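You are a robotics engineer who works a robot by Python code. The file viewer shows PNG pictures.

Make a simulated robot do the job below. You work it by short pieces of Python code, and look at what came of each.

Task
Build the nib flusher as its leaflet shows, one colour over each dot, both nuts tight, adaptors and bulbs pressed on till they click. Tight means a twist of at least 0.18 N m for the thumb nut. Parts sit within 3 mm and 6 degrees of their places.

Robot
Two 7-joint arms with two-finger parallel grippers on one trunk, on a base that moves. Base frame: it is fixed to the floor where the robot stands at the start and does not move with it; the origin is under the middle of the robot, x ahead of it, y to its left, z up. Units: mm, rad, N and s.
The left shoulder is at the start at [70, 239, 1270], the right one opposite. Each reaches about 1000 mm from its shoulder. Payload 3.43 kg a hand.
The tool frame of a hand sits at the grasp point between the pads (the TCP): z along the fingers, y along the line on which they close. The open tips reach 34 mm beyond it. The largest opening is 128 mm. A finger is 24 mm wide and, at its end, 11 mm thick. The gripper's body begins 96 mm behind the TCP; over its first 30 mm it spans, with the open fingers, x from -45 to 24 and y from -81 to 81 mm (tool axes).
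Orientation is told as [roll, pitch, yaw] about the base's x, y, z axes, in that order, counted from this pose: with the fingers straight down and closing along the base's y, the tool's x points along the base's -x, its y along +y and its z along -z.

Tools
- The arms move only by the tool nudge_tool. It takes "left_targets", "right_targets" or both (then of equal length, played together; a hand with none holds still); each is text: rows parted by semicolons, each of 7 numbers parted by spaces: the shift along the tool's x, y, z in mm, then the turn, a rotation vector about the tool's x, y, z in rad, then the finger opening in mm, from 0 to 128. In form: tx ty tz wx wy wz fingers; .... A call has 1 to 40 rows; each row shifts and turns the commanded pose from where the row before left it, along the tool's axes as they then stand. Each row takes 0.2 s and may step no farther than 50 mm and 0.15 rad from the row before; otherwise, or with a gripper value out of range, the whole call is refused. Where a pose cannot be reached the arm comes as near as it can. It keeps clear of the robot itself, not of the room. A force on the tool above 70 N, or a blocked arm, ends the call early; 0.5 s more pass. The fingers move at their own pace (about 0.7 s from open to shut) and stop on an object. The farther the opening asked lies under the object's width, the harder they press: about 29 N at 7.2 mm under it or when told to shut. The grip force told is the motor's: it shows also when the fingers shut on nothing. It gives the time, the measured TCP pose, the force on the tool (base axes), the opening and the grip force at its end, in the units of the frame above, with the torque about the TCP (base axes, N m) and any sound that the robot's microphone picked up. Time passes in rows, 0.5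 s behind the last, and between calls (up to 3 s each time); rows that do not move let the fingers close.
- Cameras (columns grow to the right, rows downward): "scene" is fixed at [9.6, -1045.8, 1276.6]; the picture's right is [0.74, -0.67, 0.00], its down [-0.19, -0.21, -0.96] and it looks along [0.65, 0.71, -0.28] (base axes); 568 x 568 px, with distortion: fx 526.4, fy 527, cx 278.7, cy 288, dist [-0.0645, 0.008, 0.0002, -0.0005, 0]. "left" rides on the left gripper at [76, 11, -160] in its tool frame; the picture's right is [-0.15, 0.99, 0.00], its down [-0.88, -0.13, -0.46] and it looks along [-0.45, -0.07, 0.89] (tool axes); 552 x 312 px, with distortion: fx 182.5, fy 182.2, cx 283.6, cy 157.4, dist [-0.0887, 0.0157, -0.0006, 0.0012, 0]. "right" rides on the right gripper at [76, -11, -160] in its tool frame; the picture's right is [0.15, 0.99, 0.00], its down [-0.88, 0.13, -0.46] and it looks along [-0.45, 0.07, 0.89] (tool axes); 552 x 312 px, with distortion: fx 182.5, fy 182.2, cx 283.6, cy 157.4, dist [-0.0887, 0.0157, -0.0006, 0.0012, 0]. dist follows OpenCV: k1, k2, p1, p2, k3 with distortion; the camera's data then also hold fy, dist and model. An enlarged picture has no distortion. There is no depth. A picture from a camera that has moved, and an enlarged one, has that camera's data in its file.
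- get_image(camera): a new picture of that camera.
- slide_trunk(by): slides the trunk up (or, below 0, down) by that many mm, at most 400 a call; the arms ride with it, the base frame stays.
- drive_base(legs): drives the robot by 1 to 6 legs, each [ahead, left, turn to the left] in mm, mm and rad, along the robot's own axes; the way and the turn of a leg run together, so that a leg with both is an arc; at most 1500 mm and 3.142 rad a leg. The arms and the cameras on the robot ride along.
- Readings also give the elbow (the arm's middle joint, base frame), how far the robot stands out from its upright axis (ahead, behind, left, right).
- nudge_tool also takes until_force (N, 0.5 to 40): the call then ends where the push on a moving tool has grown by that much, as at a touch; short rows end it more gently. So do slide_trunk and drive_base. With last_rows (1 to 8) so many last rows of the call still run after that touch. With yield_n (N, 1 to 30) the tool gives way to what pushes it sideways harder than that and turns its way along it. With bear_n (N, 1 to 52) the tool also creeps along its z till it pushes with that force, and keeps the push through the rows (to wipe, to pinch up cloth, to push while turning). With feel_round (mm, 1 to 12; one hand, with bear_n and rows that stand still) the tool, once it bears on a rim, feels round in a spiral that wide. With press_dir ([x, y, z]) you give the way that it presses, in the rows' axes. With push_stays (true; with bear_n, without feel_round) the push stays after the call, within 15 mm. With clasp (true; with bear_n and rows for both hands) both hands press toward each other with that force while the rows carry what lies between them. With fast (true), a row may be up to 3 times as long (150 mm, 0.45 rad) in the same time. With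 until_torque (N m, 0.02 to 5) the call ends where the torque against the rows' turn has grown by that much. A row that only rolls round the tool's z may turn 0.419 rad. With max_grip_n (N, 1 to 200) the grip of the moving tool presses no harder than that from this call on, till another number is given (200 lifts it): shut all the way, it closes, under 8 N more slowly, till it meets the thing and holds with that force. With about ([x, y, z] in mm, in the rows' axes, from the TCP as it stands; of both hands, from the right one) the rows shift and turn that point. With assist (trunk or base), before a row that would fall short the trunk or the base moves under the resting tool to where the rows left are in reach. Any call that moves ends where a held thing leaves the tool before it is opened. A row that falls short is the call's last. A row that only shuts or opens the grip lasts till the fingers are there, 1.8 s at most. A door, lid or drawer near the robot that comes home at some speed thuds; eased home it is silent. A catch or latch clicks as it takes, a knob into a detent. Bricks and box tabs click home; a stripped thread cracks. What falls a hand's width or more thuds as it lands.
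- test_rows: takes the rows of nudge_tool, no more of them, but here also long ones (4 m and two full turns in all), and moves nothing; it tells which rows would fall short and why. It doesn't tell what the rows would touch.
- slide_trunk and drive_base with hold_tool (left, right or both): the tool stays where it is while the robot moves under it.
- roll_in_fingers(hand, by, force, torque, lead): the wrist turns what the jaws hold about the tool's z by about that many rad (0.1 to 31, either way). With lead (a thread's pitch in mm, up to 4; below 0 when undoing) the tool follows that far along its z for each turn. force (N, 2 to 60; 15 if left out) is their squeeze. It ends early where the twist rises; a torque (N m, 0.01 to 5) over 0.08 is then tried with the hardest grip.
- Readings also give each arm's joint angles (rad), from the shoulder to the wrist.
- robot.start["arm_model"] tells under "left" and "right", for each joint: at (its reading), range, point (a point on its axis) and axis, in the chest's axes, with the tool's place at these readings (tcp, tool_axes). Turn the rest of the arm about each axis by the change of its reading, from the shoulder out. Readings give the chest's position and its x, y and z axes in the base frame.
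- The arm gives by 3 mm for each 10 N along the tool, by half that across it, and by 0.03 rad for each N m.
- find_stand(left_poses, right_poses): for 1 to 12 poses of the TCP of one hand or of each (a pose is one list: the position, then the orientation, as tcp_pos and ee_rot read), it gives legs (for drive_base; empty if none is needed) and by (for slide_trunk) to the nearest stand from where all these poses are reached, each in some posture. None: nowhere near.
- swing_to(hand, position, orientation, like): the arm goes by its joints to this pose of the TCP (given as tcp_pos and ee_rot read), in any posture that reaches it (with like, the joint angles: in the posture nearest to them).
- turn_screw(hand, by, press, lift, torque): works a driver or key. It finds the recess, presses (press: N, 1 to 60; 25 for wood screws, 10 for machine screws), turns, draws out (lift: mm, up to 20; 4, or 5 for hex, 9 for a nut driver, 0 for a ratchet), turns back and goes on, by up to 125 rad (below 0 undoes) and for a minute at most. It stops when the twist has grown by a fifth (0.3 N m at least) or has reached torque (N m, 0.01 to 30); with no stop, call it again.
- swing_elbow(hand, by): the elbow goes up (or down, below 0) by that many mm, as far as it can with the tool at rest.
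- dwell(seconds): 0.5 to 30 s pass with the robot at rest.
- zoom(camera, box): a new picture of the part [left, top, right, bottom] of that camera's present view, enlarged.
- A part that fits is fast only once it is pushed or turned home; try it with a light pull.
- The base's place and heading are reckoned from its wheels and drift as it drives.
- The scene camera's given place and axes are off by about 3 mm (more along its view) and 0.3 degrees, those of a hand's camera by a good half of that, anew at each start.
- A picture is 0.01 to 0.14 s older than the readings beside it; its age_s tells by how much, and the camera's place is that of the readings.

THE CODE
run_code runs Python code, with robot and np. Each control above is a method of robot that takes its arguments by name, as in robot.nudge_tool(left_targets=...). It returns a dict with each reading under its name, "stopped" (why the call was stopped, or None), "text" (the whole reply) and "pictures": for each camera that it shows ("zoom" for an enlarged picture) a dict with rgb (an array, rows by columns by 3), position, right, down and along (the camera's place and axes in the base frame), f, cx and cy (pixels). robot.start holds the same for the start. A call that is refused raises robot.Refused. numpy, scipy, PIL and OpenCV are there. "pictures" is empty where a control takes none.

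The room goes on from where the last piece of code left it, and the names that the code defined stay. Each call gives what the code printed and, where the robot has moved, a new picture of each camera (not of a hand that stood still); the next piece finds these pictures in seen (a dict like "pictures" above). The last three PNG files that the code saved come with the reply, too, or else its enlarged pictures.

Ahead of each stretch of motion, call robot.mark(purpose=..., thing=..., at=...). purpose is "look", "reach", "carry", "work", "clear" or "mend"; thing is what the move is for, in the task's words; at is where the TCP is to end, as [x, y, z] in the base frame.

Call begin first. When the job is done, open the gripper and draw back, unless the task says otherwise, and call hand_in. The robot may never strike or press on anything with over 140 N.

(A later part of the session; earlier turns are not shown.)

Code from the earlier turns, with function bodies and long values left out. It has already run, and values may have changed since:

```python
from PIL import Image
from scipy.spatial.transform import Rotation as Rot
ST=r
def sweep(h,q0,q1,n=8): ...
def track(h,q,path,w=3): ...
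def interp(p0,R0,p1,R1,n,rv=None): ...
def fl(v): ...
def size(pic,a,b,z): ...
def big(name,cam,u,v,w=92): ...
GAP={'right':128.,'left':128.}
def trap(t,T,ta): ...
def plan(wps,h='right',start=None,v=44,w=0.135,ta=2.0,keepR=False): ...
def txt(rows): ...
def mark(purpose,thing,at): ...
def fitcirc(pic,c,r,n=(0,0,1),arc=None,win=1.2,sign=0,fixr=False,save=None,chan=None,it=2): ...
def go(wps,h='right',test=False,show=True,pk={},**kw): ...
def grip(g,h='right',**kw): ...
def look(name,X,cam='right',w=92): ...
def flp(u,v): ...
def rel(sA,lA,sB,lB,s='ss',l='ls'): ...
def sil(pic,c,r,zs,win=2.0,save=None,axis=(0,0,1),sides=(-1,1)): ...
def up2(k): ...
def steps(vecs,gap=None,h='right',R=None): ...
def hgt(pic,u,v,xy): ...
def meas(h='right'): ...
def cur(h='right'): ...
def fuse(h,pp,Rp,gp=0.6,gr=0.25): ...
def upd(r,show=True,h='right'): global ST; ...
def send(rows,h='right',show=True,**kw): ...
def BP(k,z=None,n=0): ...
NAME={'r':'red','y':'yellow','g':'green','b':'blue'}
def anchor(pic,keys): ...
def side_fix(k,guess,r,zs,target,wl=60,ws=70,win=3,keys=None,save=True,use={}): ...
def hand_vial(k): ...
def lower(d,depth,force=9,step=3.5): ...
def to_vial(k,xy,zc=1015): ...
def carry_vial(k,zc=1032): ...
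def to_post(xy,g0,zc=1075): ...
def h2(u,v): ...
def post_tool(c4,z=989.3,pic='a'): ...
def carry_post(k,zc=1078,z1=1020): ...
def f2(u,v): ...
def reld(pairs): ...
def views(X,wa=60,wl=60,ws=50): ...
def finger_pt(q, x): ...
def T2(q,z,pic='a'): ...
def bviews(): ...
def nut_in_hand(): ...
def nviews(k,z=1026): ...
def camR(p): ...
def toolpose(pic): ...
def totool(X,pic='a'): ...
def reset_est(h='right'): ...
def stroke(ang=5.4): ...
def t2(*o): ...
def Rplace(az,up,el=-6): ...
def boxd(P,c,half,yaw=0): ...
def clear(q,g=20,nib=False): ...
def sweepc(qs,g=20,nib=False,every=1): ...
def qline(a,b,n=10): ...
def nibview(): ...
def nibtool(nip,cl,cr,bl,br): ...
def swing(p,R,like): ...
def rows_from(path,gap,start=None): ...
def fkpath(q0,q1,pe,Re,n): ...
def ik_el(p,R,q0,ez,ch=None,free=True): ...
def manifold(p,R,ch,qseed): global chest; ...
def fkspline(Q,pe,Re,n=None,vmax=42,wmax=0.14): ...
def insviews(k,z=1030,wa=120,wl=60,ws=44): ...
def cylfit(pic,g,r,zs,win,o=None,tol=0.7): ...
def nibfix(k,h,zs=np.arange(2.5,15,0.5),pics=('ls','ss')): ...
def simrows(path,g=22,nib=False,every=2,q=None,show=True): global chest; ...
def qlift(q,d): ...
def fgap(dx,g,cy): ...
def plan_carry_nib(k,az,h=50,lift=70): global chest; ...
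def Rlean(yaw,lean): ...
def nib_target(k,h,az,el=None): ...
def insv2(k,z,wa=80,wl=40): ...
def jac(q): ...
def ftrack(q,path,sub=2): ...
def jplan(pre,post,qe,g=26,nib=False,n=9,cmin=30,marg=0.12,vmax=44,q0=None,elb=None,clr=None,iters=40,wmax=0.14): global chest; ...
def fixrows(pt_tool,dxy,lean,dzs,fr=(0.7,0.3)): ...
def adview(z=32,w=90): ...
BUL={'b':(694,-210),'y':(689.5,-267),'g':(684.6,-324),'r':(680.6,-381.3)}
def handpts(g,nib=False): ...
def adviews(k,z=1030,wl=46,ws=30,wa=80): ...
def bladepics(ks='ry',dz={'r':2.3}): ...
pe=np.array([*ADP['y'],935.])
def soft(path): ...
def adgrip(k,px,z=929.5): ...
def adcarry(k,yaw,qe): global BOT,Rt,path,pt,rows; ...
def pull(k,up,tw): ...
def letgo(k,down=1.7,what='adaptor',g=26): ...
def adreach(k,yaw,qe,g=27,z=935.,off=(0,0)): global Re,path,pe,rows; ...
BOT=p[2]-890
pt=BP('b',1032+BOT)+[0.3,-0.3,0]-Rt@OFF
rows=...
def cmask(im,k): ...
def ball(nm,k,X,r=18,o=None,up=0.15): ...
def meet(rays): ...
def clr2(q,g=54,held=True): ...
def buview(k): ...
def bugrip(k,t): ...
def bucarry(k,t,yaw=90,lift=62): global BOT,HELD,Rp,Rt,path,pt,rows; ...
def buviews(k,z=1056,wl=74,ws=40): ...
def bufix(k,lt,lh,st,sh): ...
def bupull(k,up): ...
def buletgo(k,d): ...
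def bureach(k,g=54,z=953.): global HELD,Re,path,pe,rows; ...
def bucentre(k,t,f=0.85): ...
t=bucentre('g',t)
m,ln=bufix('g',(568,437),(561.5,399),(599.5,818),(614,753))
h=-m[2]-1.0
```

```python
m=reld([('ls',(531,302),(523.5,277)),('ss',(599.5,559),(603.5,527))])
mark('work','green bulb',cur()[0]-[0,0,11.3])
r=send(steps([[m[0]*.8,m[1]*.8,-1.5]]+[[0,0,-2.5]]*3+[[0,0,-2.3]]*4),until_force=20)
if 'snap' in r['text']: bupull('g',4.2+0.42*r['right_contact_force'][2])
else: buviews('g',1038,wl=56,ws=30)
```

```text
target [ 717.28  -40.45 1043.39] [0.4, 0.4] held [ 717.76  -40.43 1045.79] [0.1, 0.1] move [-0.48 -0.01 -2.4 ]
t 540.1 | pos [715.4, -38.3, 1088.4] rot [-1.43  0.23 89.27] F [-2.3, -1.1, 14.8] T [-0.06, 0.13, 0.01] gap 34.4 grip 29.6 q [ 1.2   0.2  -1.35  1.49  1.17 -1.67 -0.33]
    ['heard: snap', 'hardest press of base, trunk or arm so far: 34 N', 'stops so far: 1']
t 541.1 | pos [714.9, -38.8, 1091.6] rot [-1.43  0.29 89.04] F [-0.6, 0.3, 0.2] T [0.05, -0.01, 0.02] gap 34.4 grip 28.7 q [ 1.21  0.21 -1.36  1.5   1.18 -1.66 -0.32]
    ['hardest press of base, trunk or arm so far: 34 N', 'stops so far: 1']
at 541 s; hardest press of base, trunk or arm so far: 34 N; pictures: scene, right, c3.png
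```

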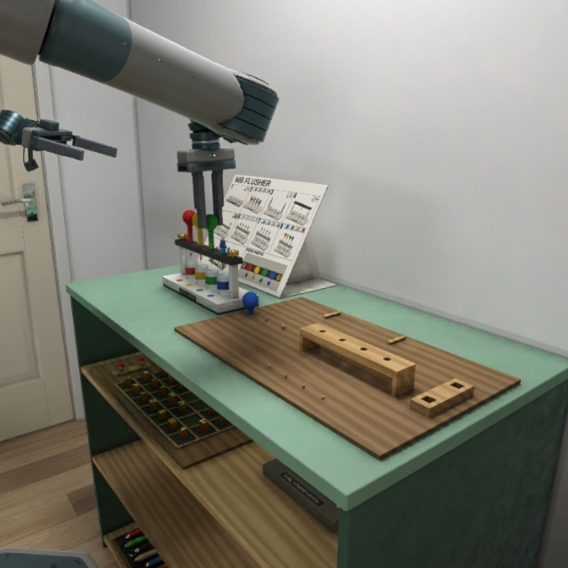

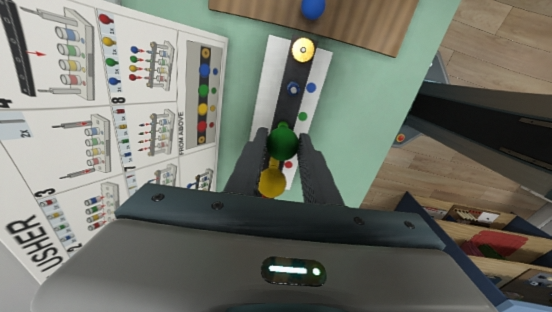

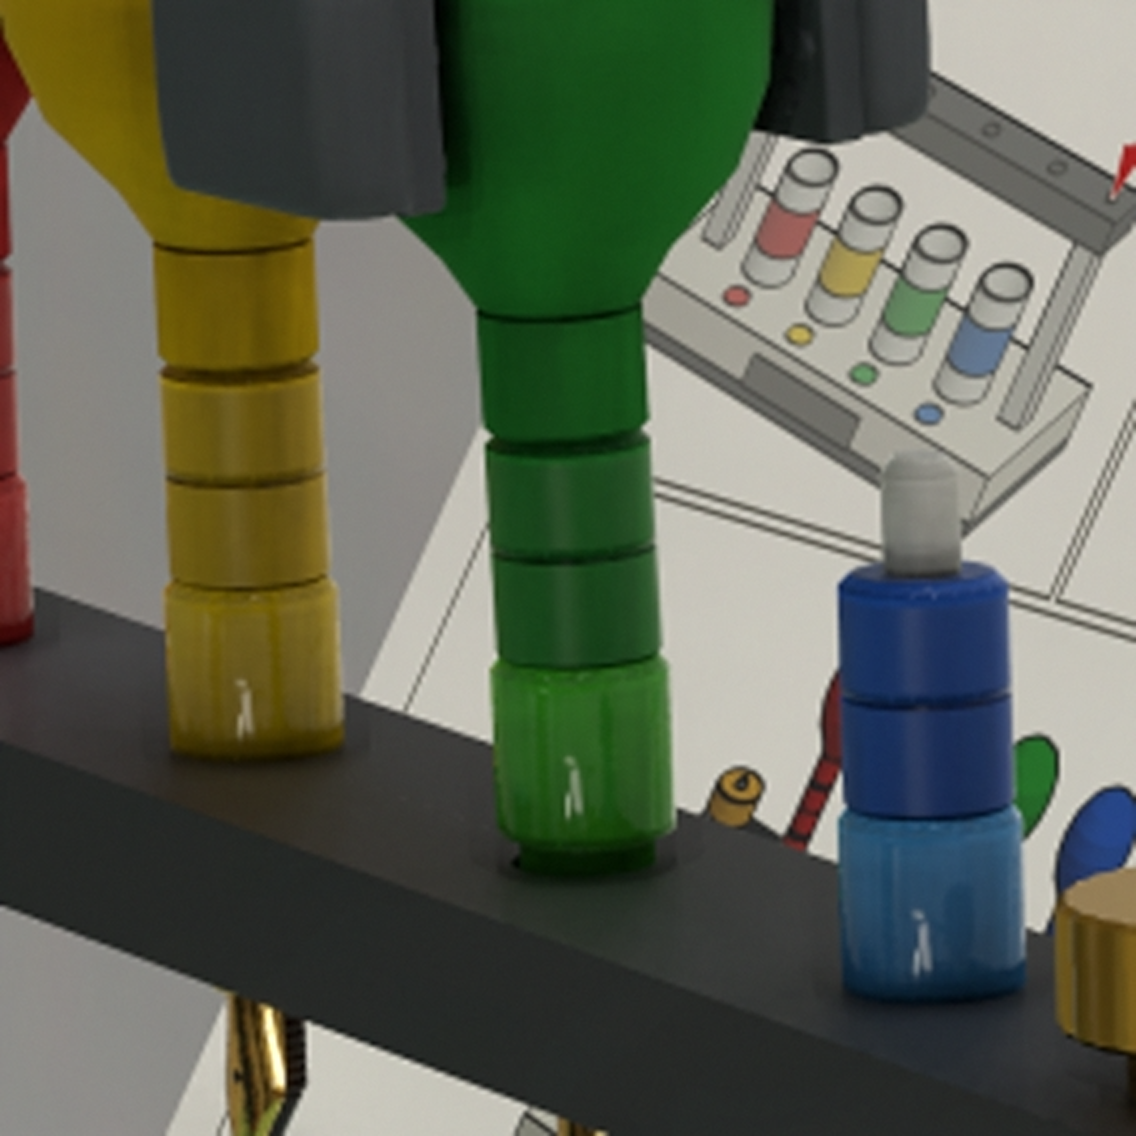

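```python
buletgo('g',[0.3,0,-2.6])
bureach('b')
```

```text
t 541.9 | pos [716.3, -39.3, 1088.8] rot [-1.32  0.46 89.04] F [-0.7, -0.1, -0.6] T [-0.03, 0.0, 0.01] gap 54.1 grip 0.1 q [ 1.21  0.21 -1.37  1.5   1.18 -1.66 -0.32]
    ['hardest press of base, trunk or arm so far: 34 N', 'stops so far: 1']
cost 0.09 rows 10 margin 0.29
[ 716.  -41. 1098.] zax [ 0.02 -0.01 -1.  ] q [ 1.22  0.21 -1.36  1.51  1.19 -1.67 -0.32] elb 1314 clear 1 24
[ 715.  -57. 1118.] zax [ 0.02 -0.01 -1.  ] q [ 1.24  0.25 -1.34  1.56  1.22 -1.7  -0.31] elb 1324 clear 1 45
[ 714.  -96. 1115.] zax [ 0.03 -0.03 -1.  ] q [ 1.23  0.32 -1.35  1.61  1.21 -1.71 -0.34] elb 1325 clear 1 41
[ 711. -135. 1109.] zax [ 0.01 -0.05 -1.  ] q [ 1.22  0.4  -1.35  1.65  1.23 -1.71 -0.36] elb 1324 clear 1 35
[ 707. -173. 1099.] zax [-0.   -0.06 -1.  ] q [ 1.21  0.47 -1.35  1.67  1.23 -1.71 -0.4 ] elb 1322 clear 1 31
[ 703. -194. 1066.] zax [-0.01 -0.03 -1.  ] q [ 1.15  0.52 -1.35  1.68  1.2  -1.64 -0.41] elb 1305 clear 1 32
[ 698. -205. 1028.] zax [-0.   -0.01 -1.  ] q [ 1.09  0.55 -1.36  1.67  1.16 -1.57 -0.43] elb 1286 clear 1 38
[ 695. -209.  989.] zax [-0.  0. -1.] q [ 1.04  0.55 -1.38  1.63  1.12 -1.5  -0.45] elb 1268 clear 2 15
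[ 695. -208.  962.] zax [-0. -0. -1.] q [ 1.01  0.53 -1.4   1.58  1.09 -1.46 -0.47] elb 1256 clear 2 -12
[ 695. -208.  953.] zax [-0.  0. -1.] q [ 1.    0.53 -1.4   1.57  1.08 -1.44 -0.48] elb 1252 clear 2 -16
12 every row is in reach
at 542 s; hardest press of base, trunk or arm so far: 34 N; pictures: scene, right, c3.png
```

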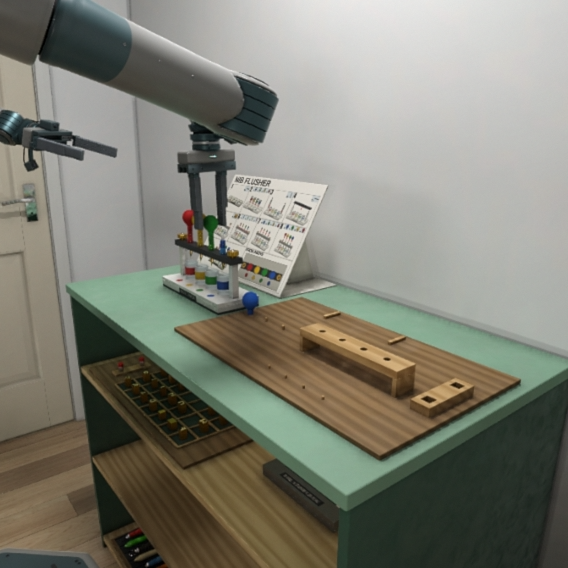

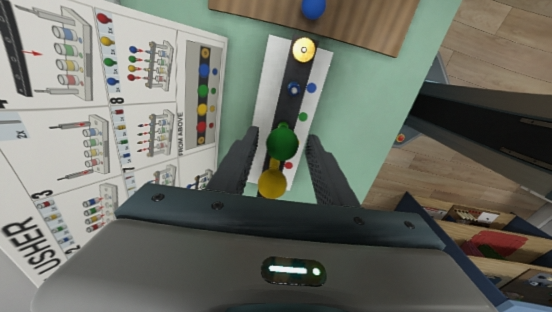

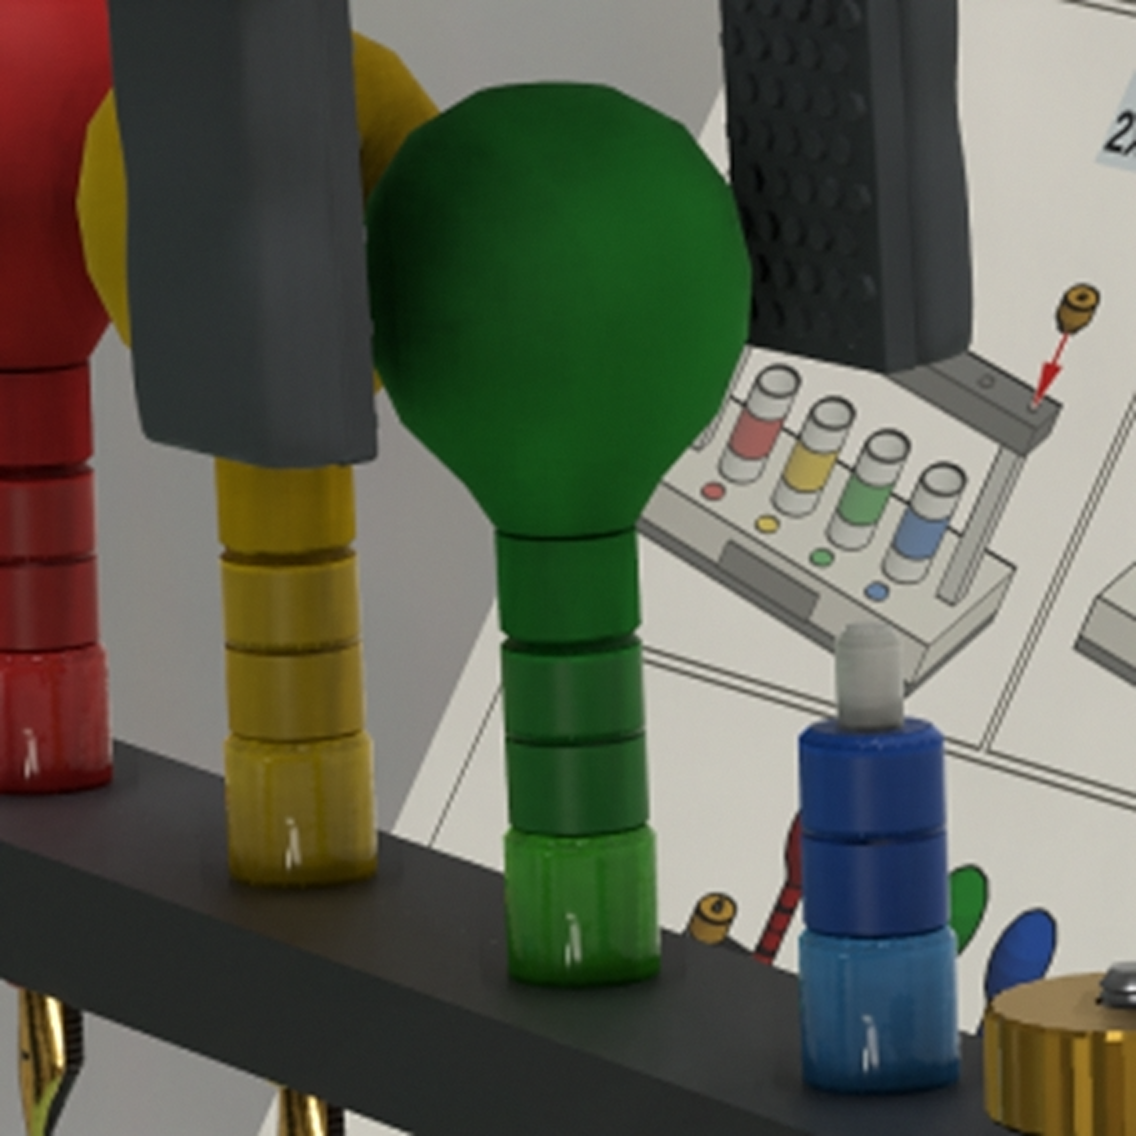

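```python
mark('reach','blue bulb',pe)
send(rows)
print(cur()[0]-pe)
t=buview('b')
look('ss',[700,-180,985],'scene',130); Image.fromarray(up2('ss')).save('c2.png')
```

```text
t 544.8 | pos [696.4, -207.8, 952.2] rot [-0.11  0.23 86.52] F [-0.5, -0.1, 0.6] T [-0.03, 0.0, 0.0] gap 54.1 grip 0.0 q [ 1.    0.52 -1.4   1.56  1.08 -1.44 -0.48]
    ['hardest press of base, trunk or arm so far: 34 N', 'stops so far: 1']
[ 0.83  0.27 -0.56]
bulb in tool [-0.86 -0.22 30.46] r 17.4801507948401 (np.int64(362), np.float64(0.2279421227700319))
at 545 s; hardest press of base, trunk or arm so far: 34 N; pictures: scene, right, c1.png, c2.png
```

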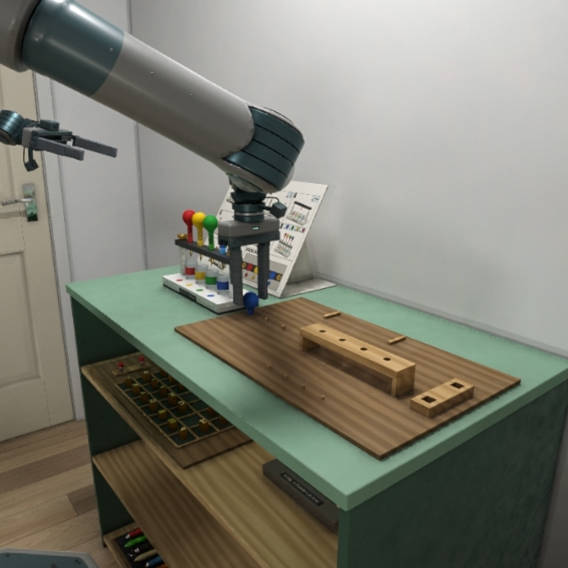

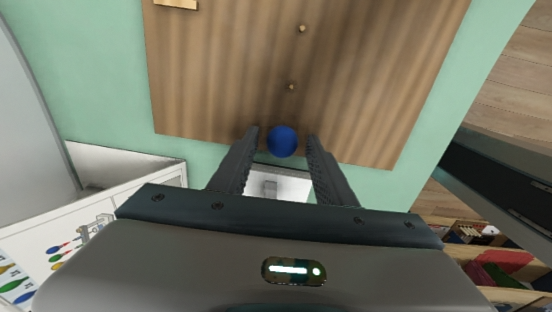

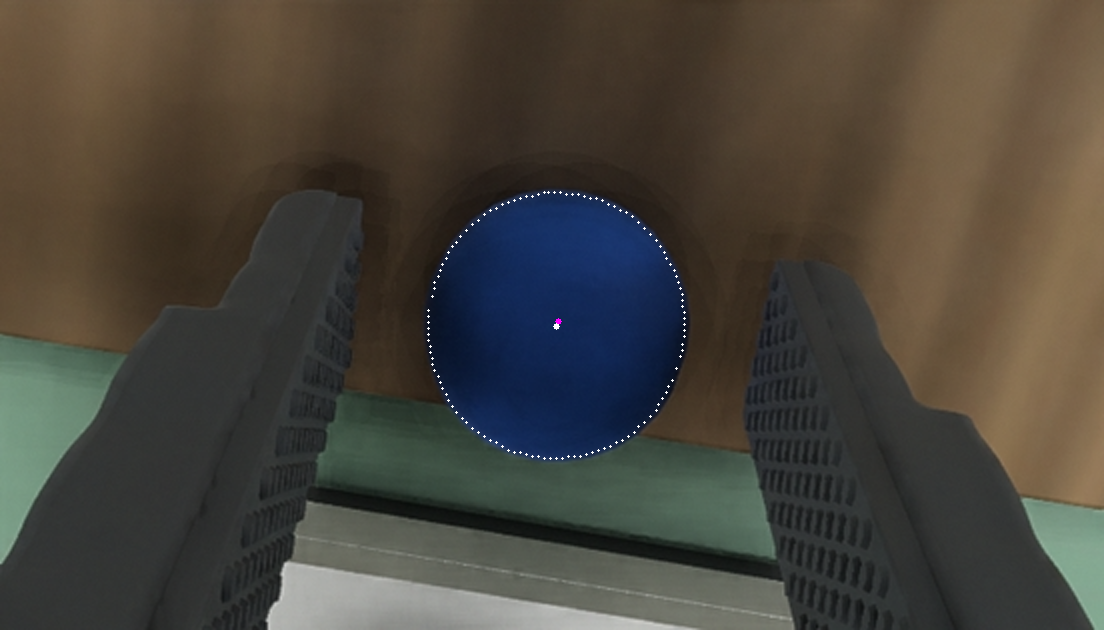

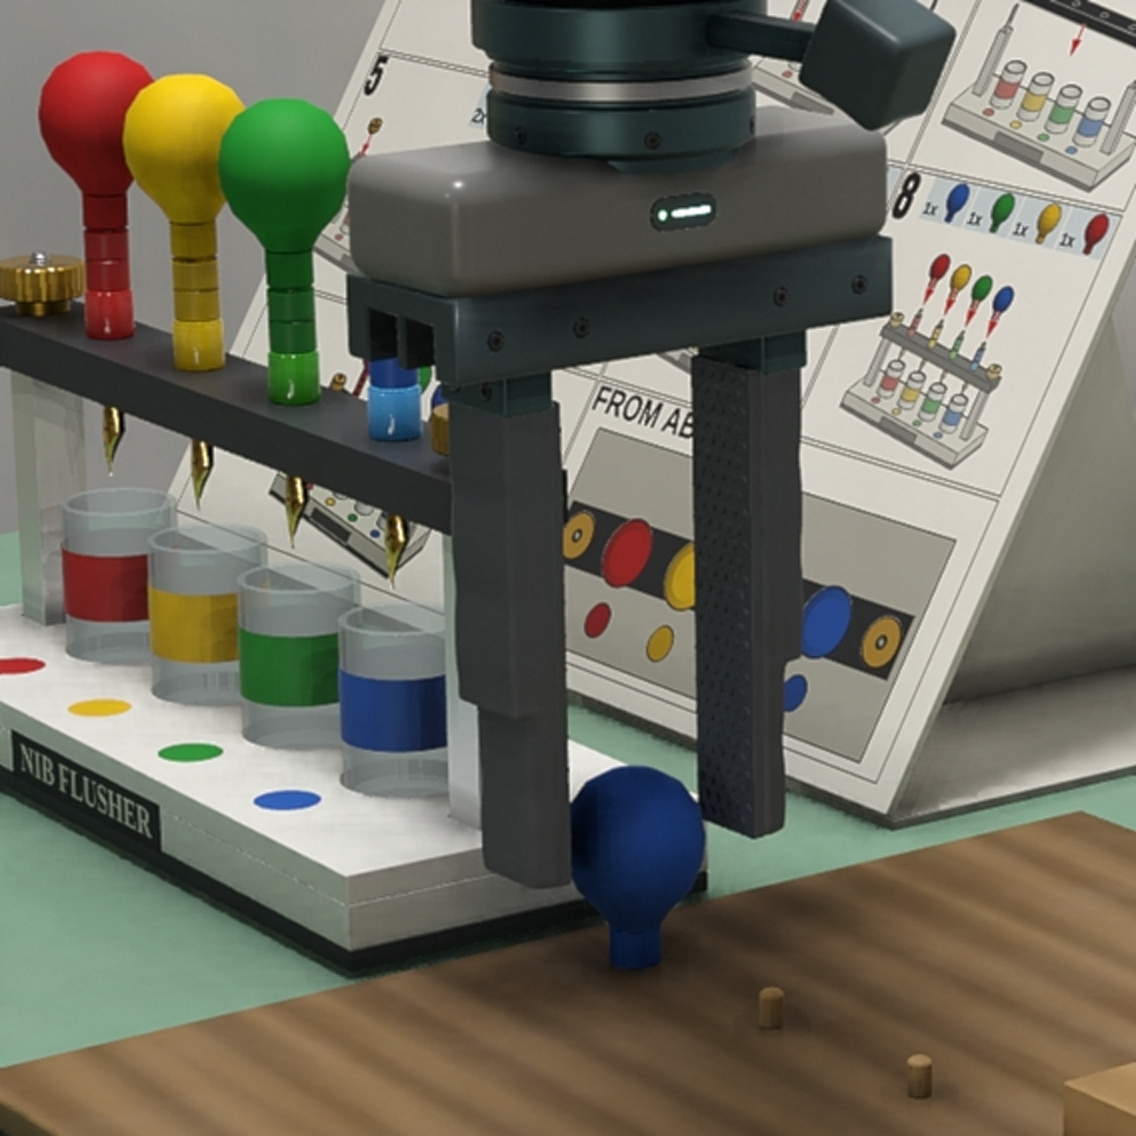

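```python
t=bugrip('b',t*np.array([0.5,0,1])-[0,0,1])
bucarry('b',t,lift=90)
```

```text
t 546.2 | pos [695.7, -208.0, 945.7] rot [-0.17  0.06 86.52] F [-0.5, 0.0, 1.2] T [0.01, 0.04, -0.02] gap 33.9 grip 29.0 q [ 0.99  0.52 -1.4   1.56  1.07 -1.43 -0.49]
    ['hardest press of base, trunk or arm so far: 34 N', 'stops so far: 1']
bulb in tool [-0.39  0.08 23.6 ] r 17.653352096632286 (np.int64(331), np.float64(0.18329865721381833))
cost 0.05 rows 9 margin 0.26
[ 696. -207.  955.] zax [ 0. -0. -1.] q [ 1.    0.53 -1.4   1.57  1.07 -1.45 -0.48] elb 1251 clear 2 -15
[ 696. -207.  984.] zax [ 0. -0. -1.] q [ 1.03  0.55 -1.38  1.63  1.1  -1.49 -0.46] elb 1264 clear 2 -10
[ 695. -208. 1026.] zax [ 0.01  0.   -1.  ] q [ 1.08  0.57 -1.35  1.69  1.15 -1.55 -0.43] elb 1283 clear 2 32
[ 699. -201. 1068.] zax [ 0.   -0.03 -1.  ] q [ 1.15  0.54 -1.34  1.71  1.19 -1.64 -0.41] elb 1304 clear 1 28
[ 704. -186. 1107.] zax [ 0.01 -0.07 -1.  ] q [ 1.21  0.5  -1.34  1.72  1.22 -1.72 -0.4 ] elb 1325 clear 1 29
[ 708. -151. 1129.] zax [ 0.01 -0.05 -1.  ] q [ 1.25  0.43 -1.33  1.69  1.25 -1.74 -0.38] elb 1334 clear 1 35
[ 711. -109. 1133.] zax [ 0.01 -0.01 -1.  ] q [ 1.25  0.36 -1.31  1.64  1.26 -1.73 -0.36] elb 1332 clear 1 39
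[ 711.  -94. 1115.] zax [ 0. -0. -1.] q [ 1.22  0.33 -1.33  1.61  1.24 -1.7  -0.36] elb 1321 clear 1 21
[ 711.  -94. 1105.] zax [ 0. -0. -1.] q [ 1.21  0.33 -1.33  1.6   1.23 -1.69 -0.37] elb 1316 clear 1 11
11 every row is in reach
at 546 s; hardest press of base, trunk or arm so far: 34 N; pictures: scene, right, c2.png, c1.png
```

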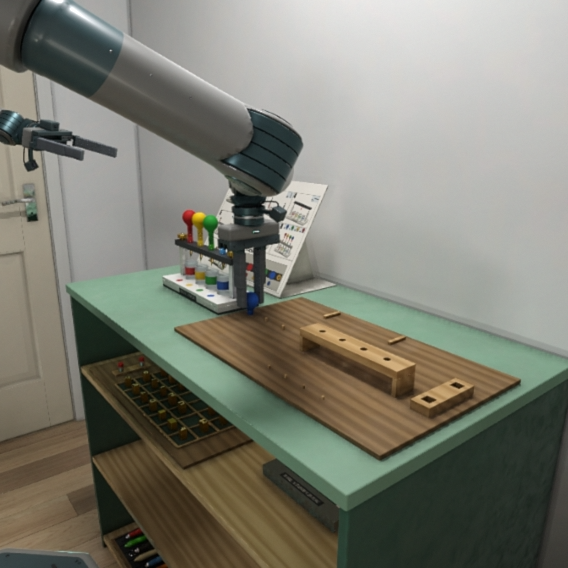

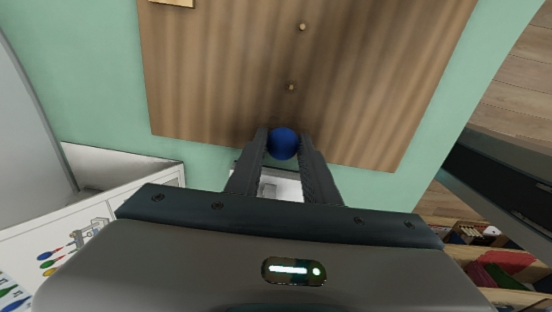

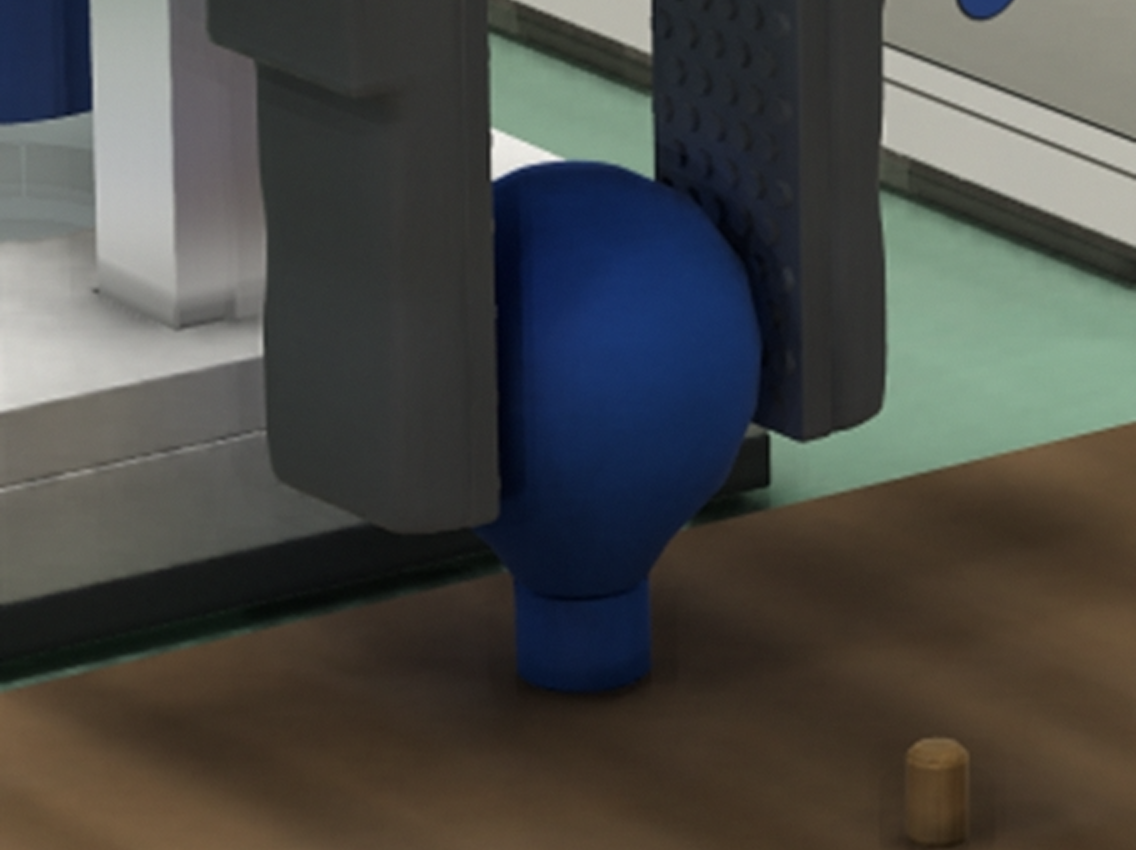

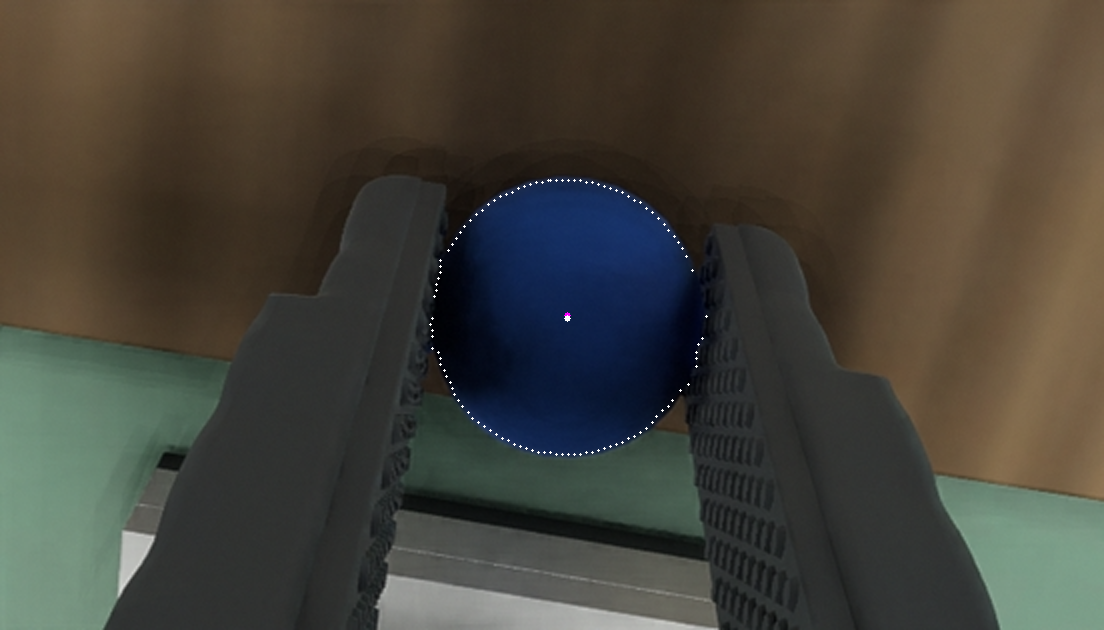

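```python
mark('carry','blue bulb',pt-[0,0,16])
send(rows)
print(cur()[0]-pt)
buviews('b',1064,wl=64)
```

```text
t 548.8 | pos [709.2, -94.4, 1106.1] rot [-0.11  0.11 89.78] F [0.0, -0.2, 0.5] T [-0.01, 0.02, 0.03] gap 33.9 grip 28.9 q [ 1.21  0.33 -1.33  1.6   1.22 -1.69 -0.36]
    ['hardest press of base, trunk or arm so far: 34 N', 'stops so far: 1']
[-1.06  0.02  0.71]
at 549 s; hardest press of base, trunk or arm so far: 34 N; pictures: scene, right, c2.png, c3.png
```

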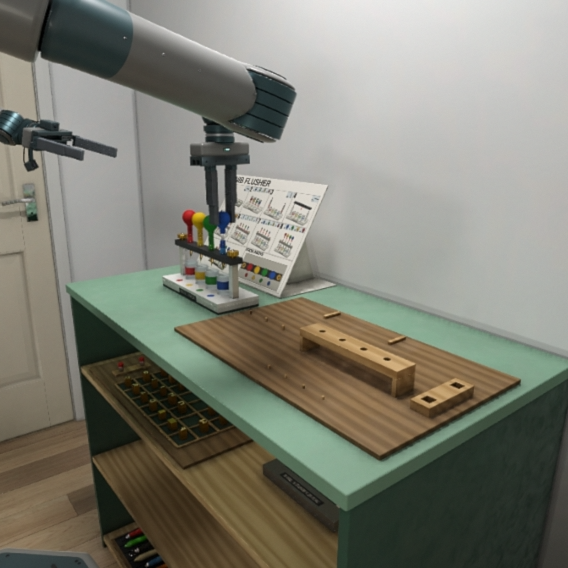

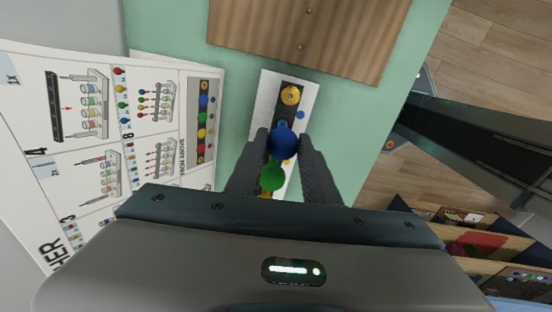

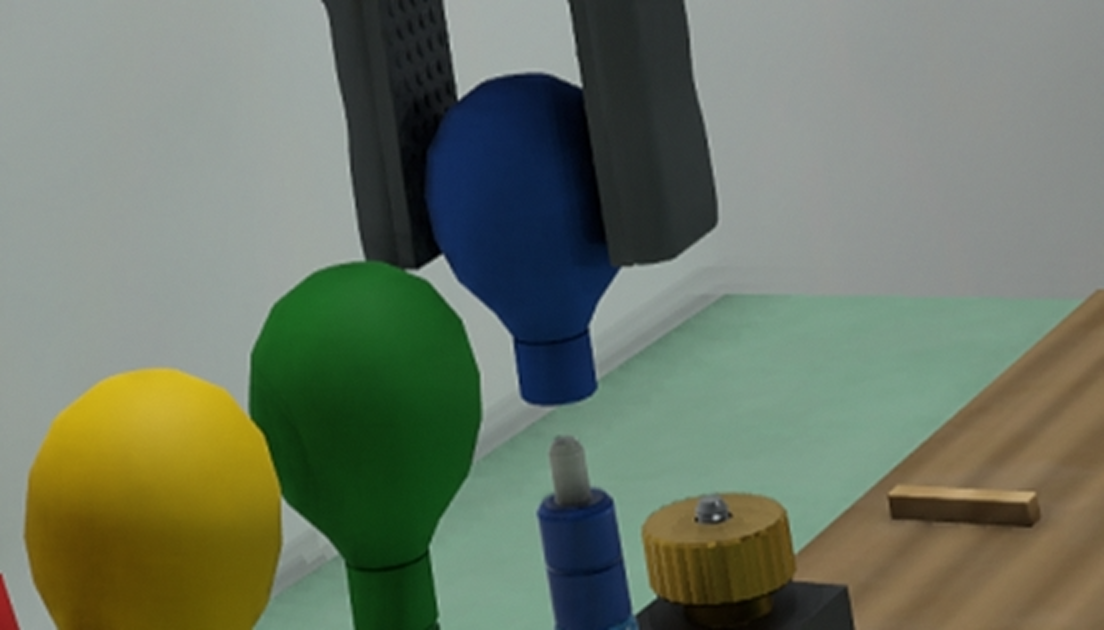

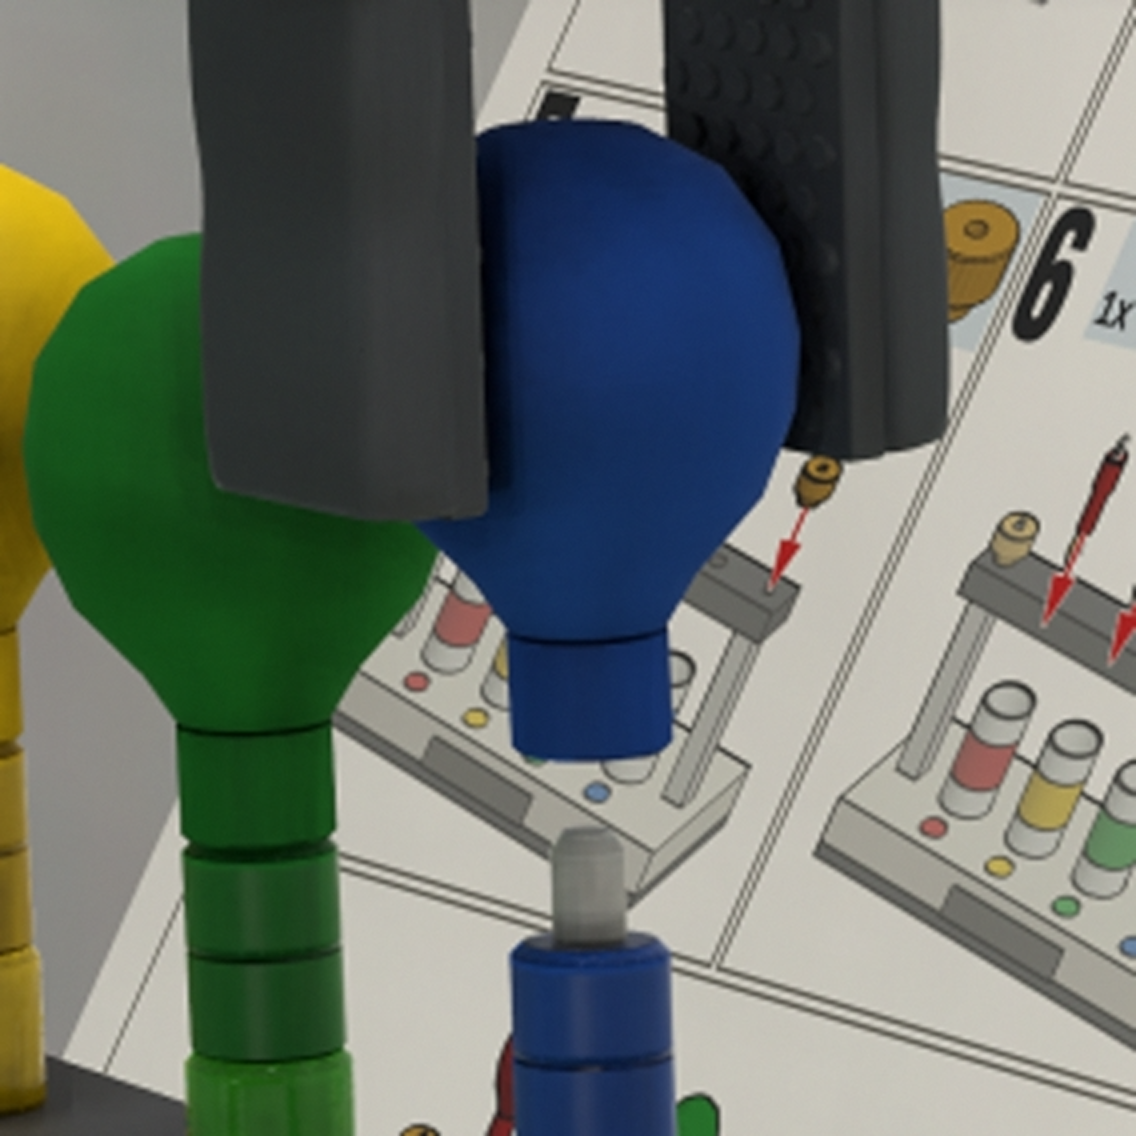

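```python
m=reld([('ls',(565.5,440),(558.5,393)),('ss',(587,832),(592.5,746))])
h=-m[2]-1.0
send(steps([[m[0]*.7,m[1]*.7,-h*.35],[m[0]*.3,m[1]*.3,-h*.4],[0,0,-h*.25]]),until_force=3)
buviews('b',1043,wl=40,ws=26)
```

```text
target [ 711.21  -94.13 1043.32] [0.4, 0.4] held [ 711.52  -94.85 1050.36] [0.0, 0.0] move [-0.31  0.72 -7.04]
t 550.0 | pos [709.5, -93.0, 1100.1] rot [-0.11  0.11 89.78] F [-0.5, -0.9, -0.1] T [-0.02, 0.01, 0.0] gap 33.9 grip 29.2 q [ 1.2   0.33 -1.33  1.6   1.22 -1.69 -0.36]
    ['hardest press of base, trunk or arm so far: 34 N', 'stops so far: 1']
at 550 s; hardest press of base, trunk or arm so far: 34 N; pictures: scene, right, c2.png, c3.png
```

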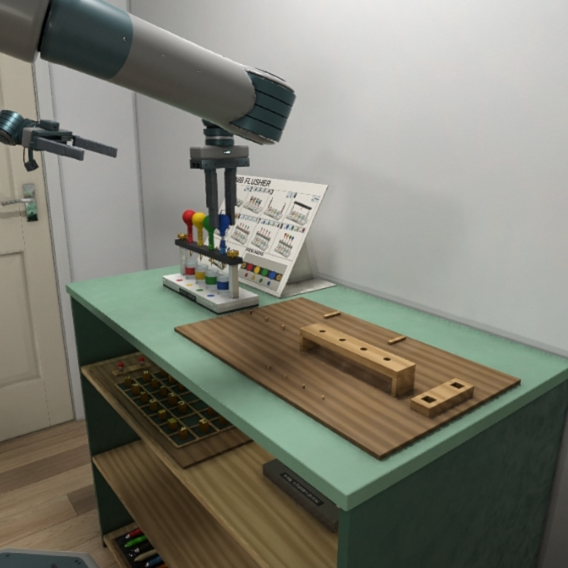

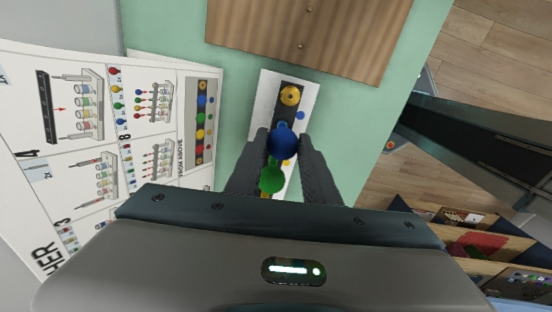

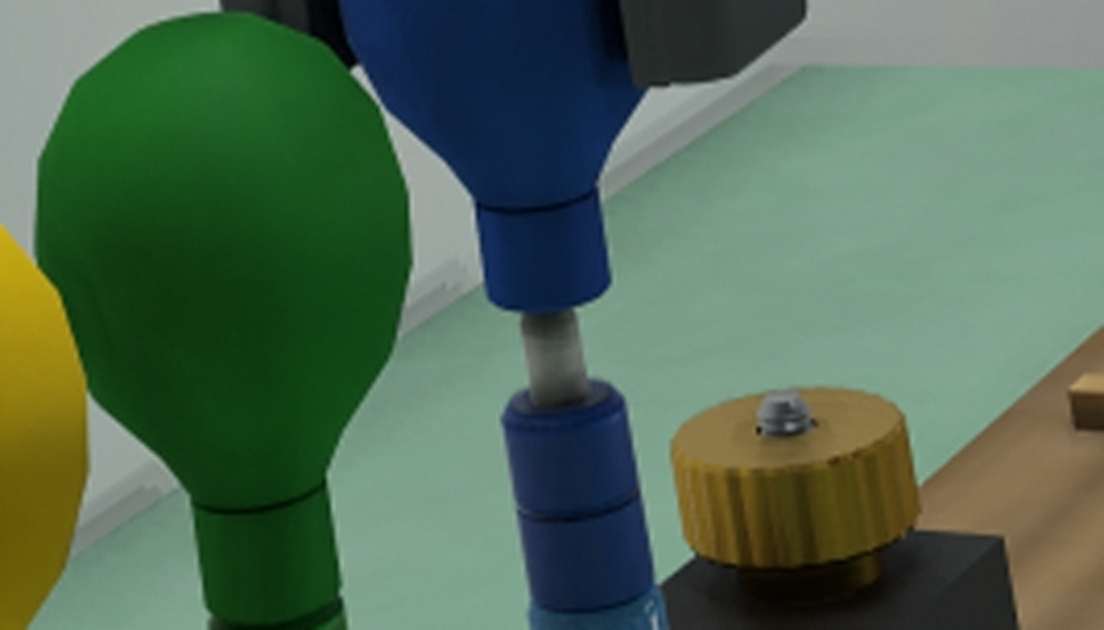

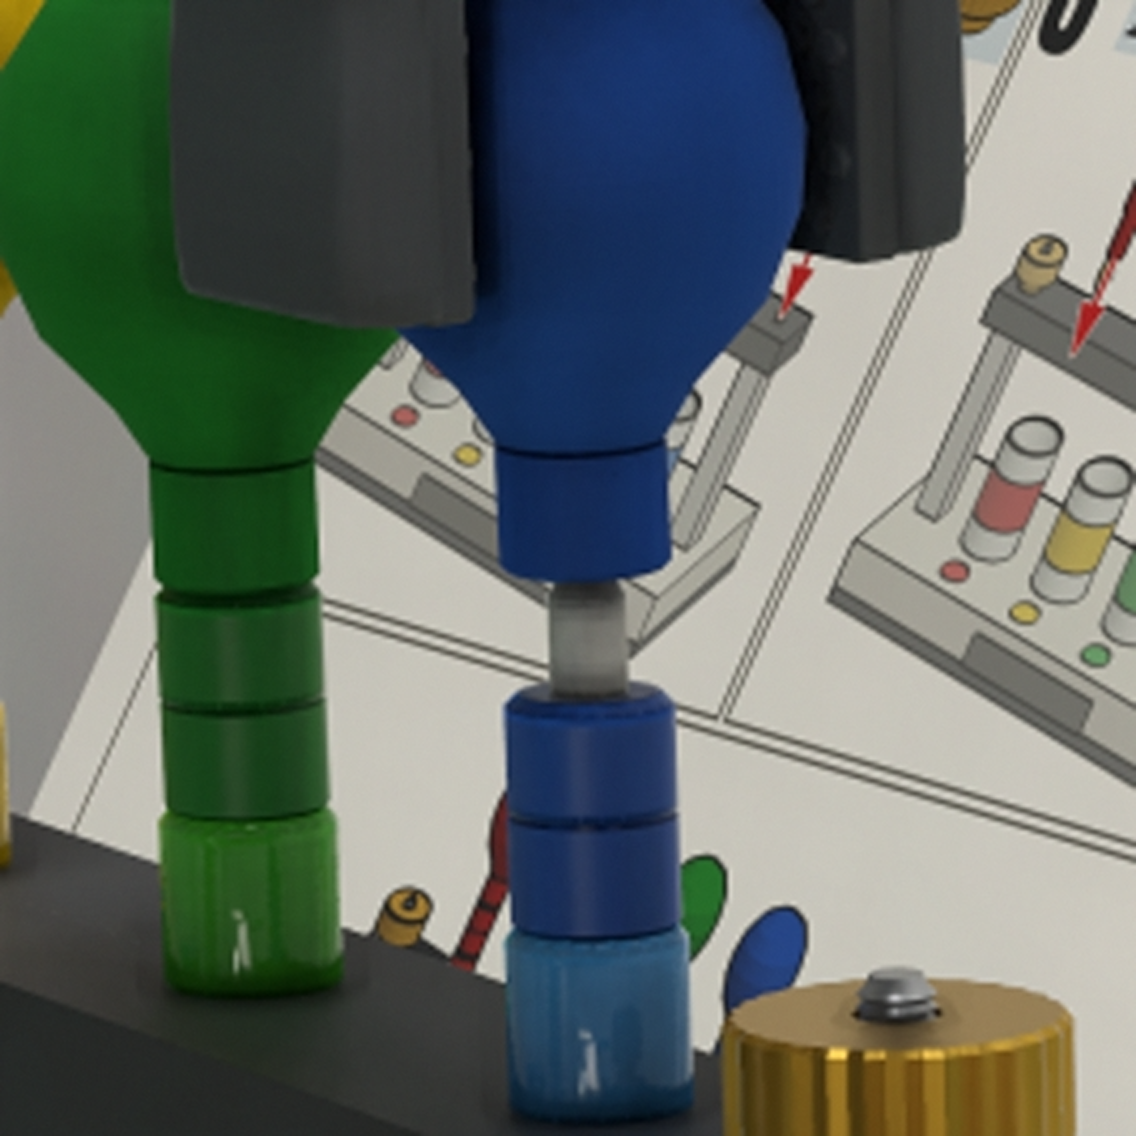

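```python
mark('work','blue bulb',cur()[0]-[0,0,9.6])
r=send(steps([[0.2,0,-2.5]]+[[0,0,-2.5]]*2+[[0,0,-2.3]]*4),until_force=20)
if 'snap' in r['text']: bupull('b',3.8+0.42*r['right_contact_force'][2])
else: buviews('b',1038,wl=56,ws=30)
```

```text
t 551.7 | pos [709.5, -93.8, 1089.6] rot [-0.34  0.11 89.78] F [-0.1, -0.9, 13.0] T [-0.01, 0.07, 0.01] gap 33.9 grip 29.5 q [ 1.18  0.32 -1.34  1.58  1.2  -1.67 -0.37]
    ['heard: snap', 'hardest press of base, trunk or arm so far: 34 N', 'stops so far: 1']
t 552.7 | pos [708.3, -93.9, 1093.1] rot [-0.11  0.11 89.73] F [-0.7, 0.2, -0.7] T [0.07, -0.01, -0.02] gap 33.9 grip 29.2 q [ 1.19  0.33 -1.33  1.59  1.2  -1.68 -0.37]
    ['hardest press of base, trunk or arm so far: 34 N', 'stops so far: 1']
at 553 s; hardest press of base, trunk or arm so far: 34 N; pictures: scene, right, c3.png
```

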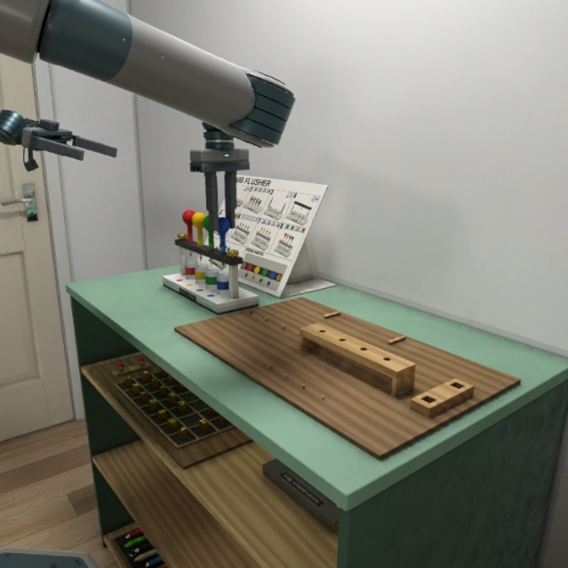

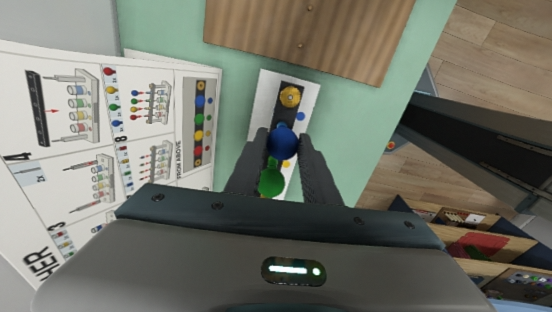

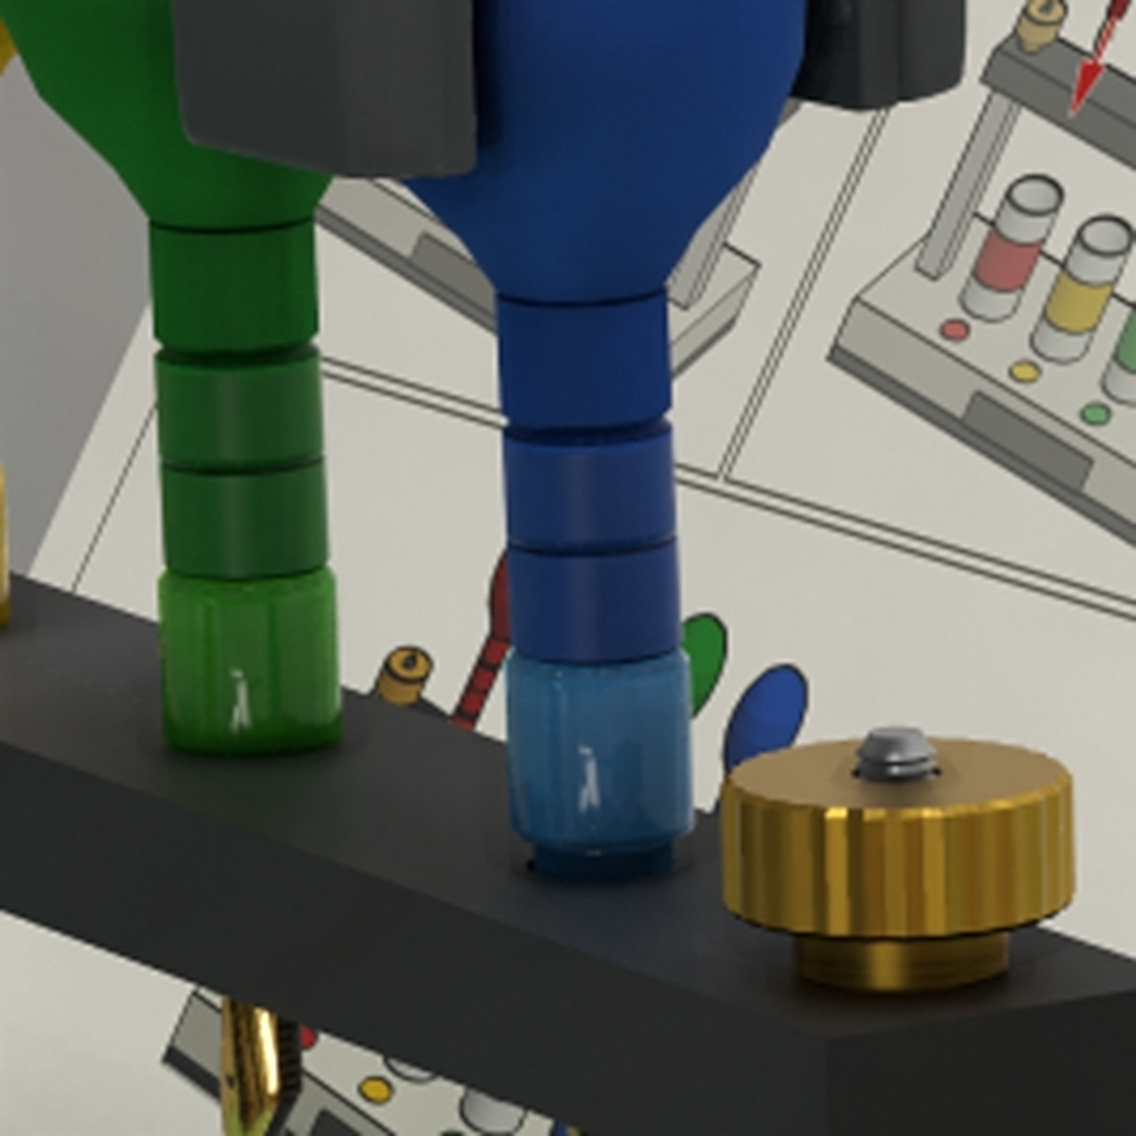

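```python
buletgo('b',[0,0,-2.8])
p,R=cur(); Re=Rot.from_euler('y',-15,degrees=True).as_matrix()@R
wps=[dict(p=p+[-2,-25,45],R=R),dict(p=[620,-260,1160],R=Re,gap=80,ov=1.2)]
rows,path=plan(wps); print([w[0].round() for w in path]); qq=ftrack(np.array(ST['right_joint angles']),path); print(qq.round(2)[[0,len(qq)//2,-1]]); print(robot.test_rows(right_targets=txt(rows))['text'], rows[:,6])
```

```text
t 553.4 | pos [710.2, -94.6, 1090.2] rot [ 0.    0.11 89.73] F [0.5, 0.1, -0.3] T [0.0, -0.04, -0.01] gap 54.0 grip 0.1 q [ 1.18  0.33 -1.34  1.59  1.2  -1.68 -0.37]
    ['hardest press of base, trunk or arm so far: 34 N', 'stops so far: 1']
[array([ 709., -103., 1106.]), array([ 703., -125., 1134.]), array([ 688., -150., 1141.]), array([ 665., -187., 1147.]), array([ 643., -224., 1154.]), array([ 626., -251., 1158.]), array([ 620., -260., 1160.])]
[[ 1.2   0.35 -1.32  1.62  1.23 -1.7  -0.37]
 [ 1.2   0.59 -1.28  1.98  1.19 -1.72 -0.27]
 [ 1.16  0.82 -1.27  2.26  1.1  -1.69 -0.23]]
every row is in reach [54.   55.21 59.76 66.49 73.27 78.32 80.  ]
at 553 s; hardest press of base, trunk or arm so far: 34 N; pictures: scene, right, c3.png
```

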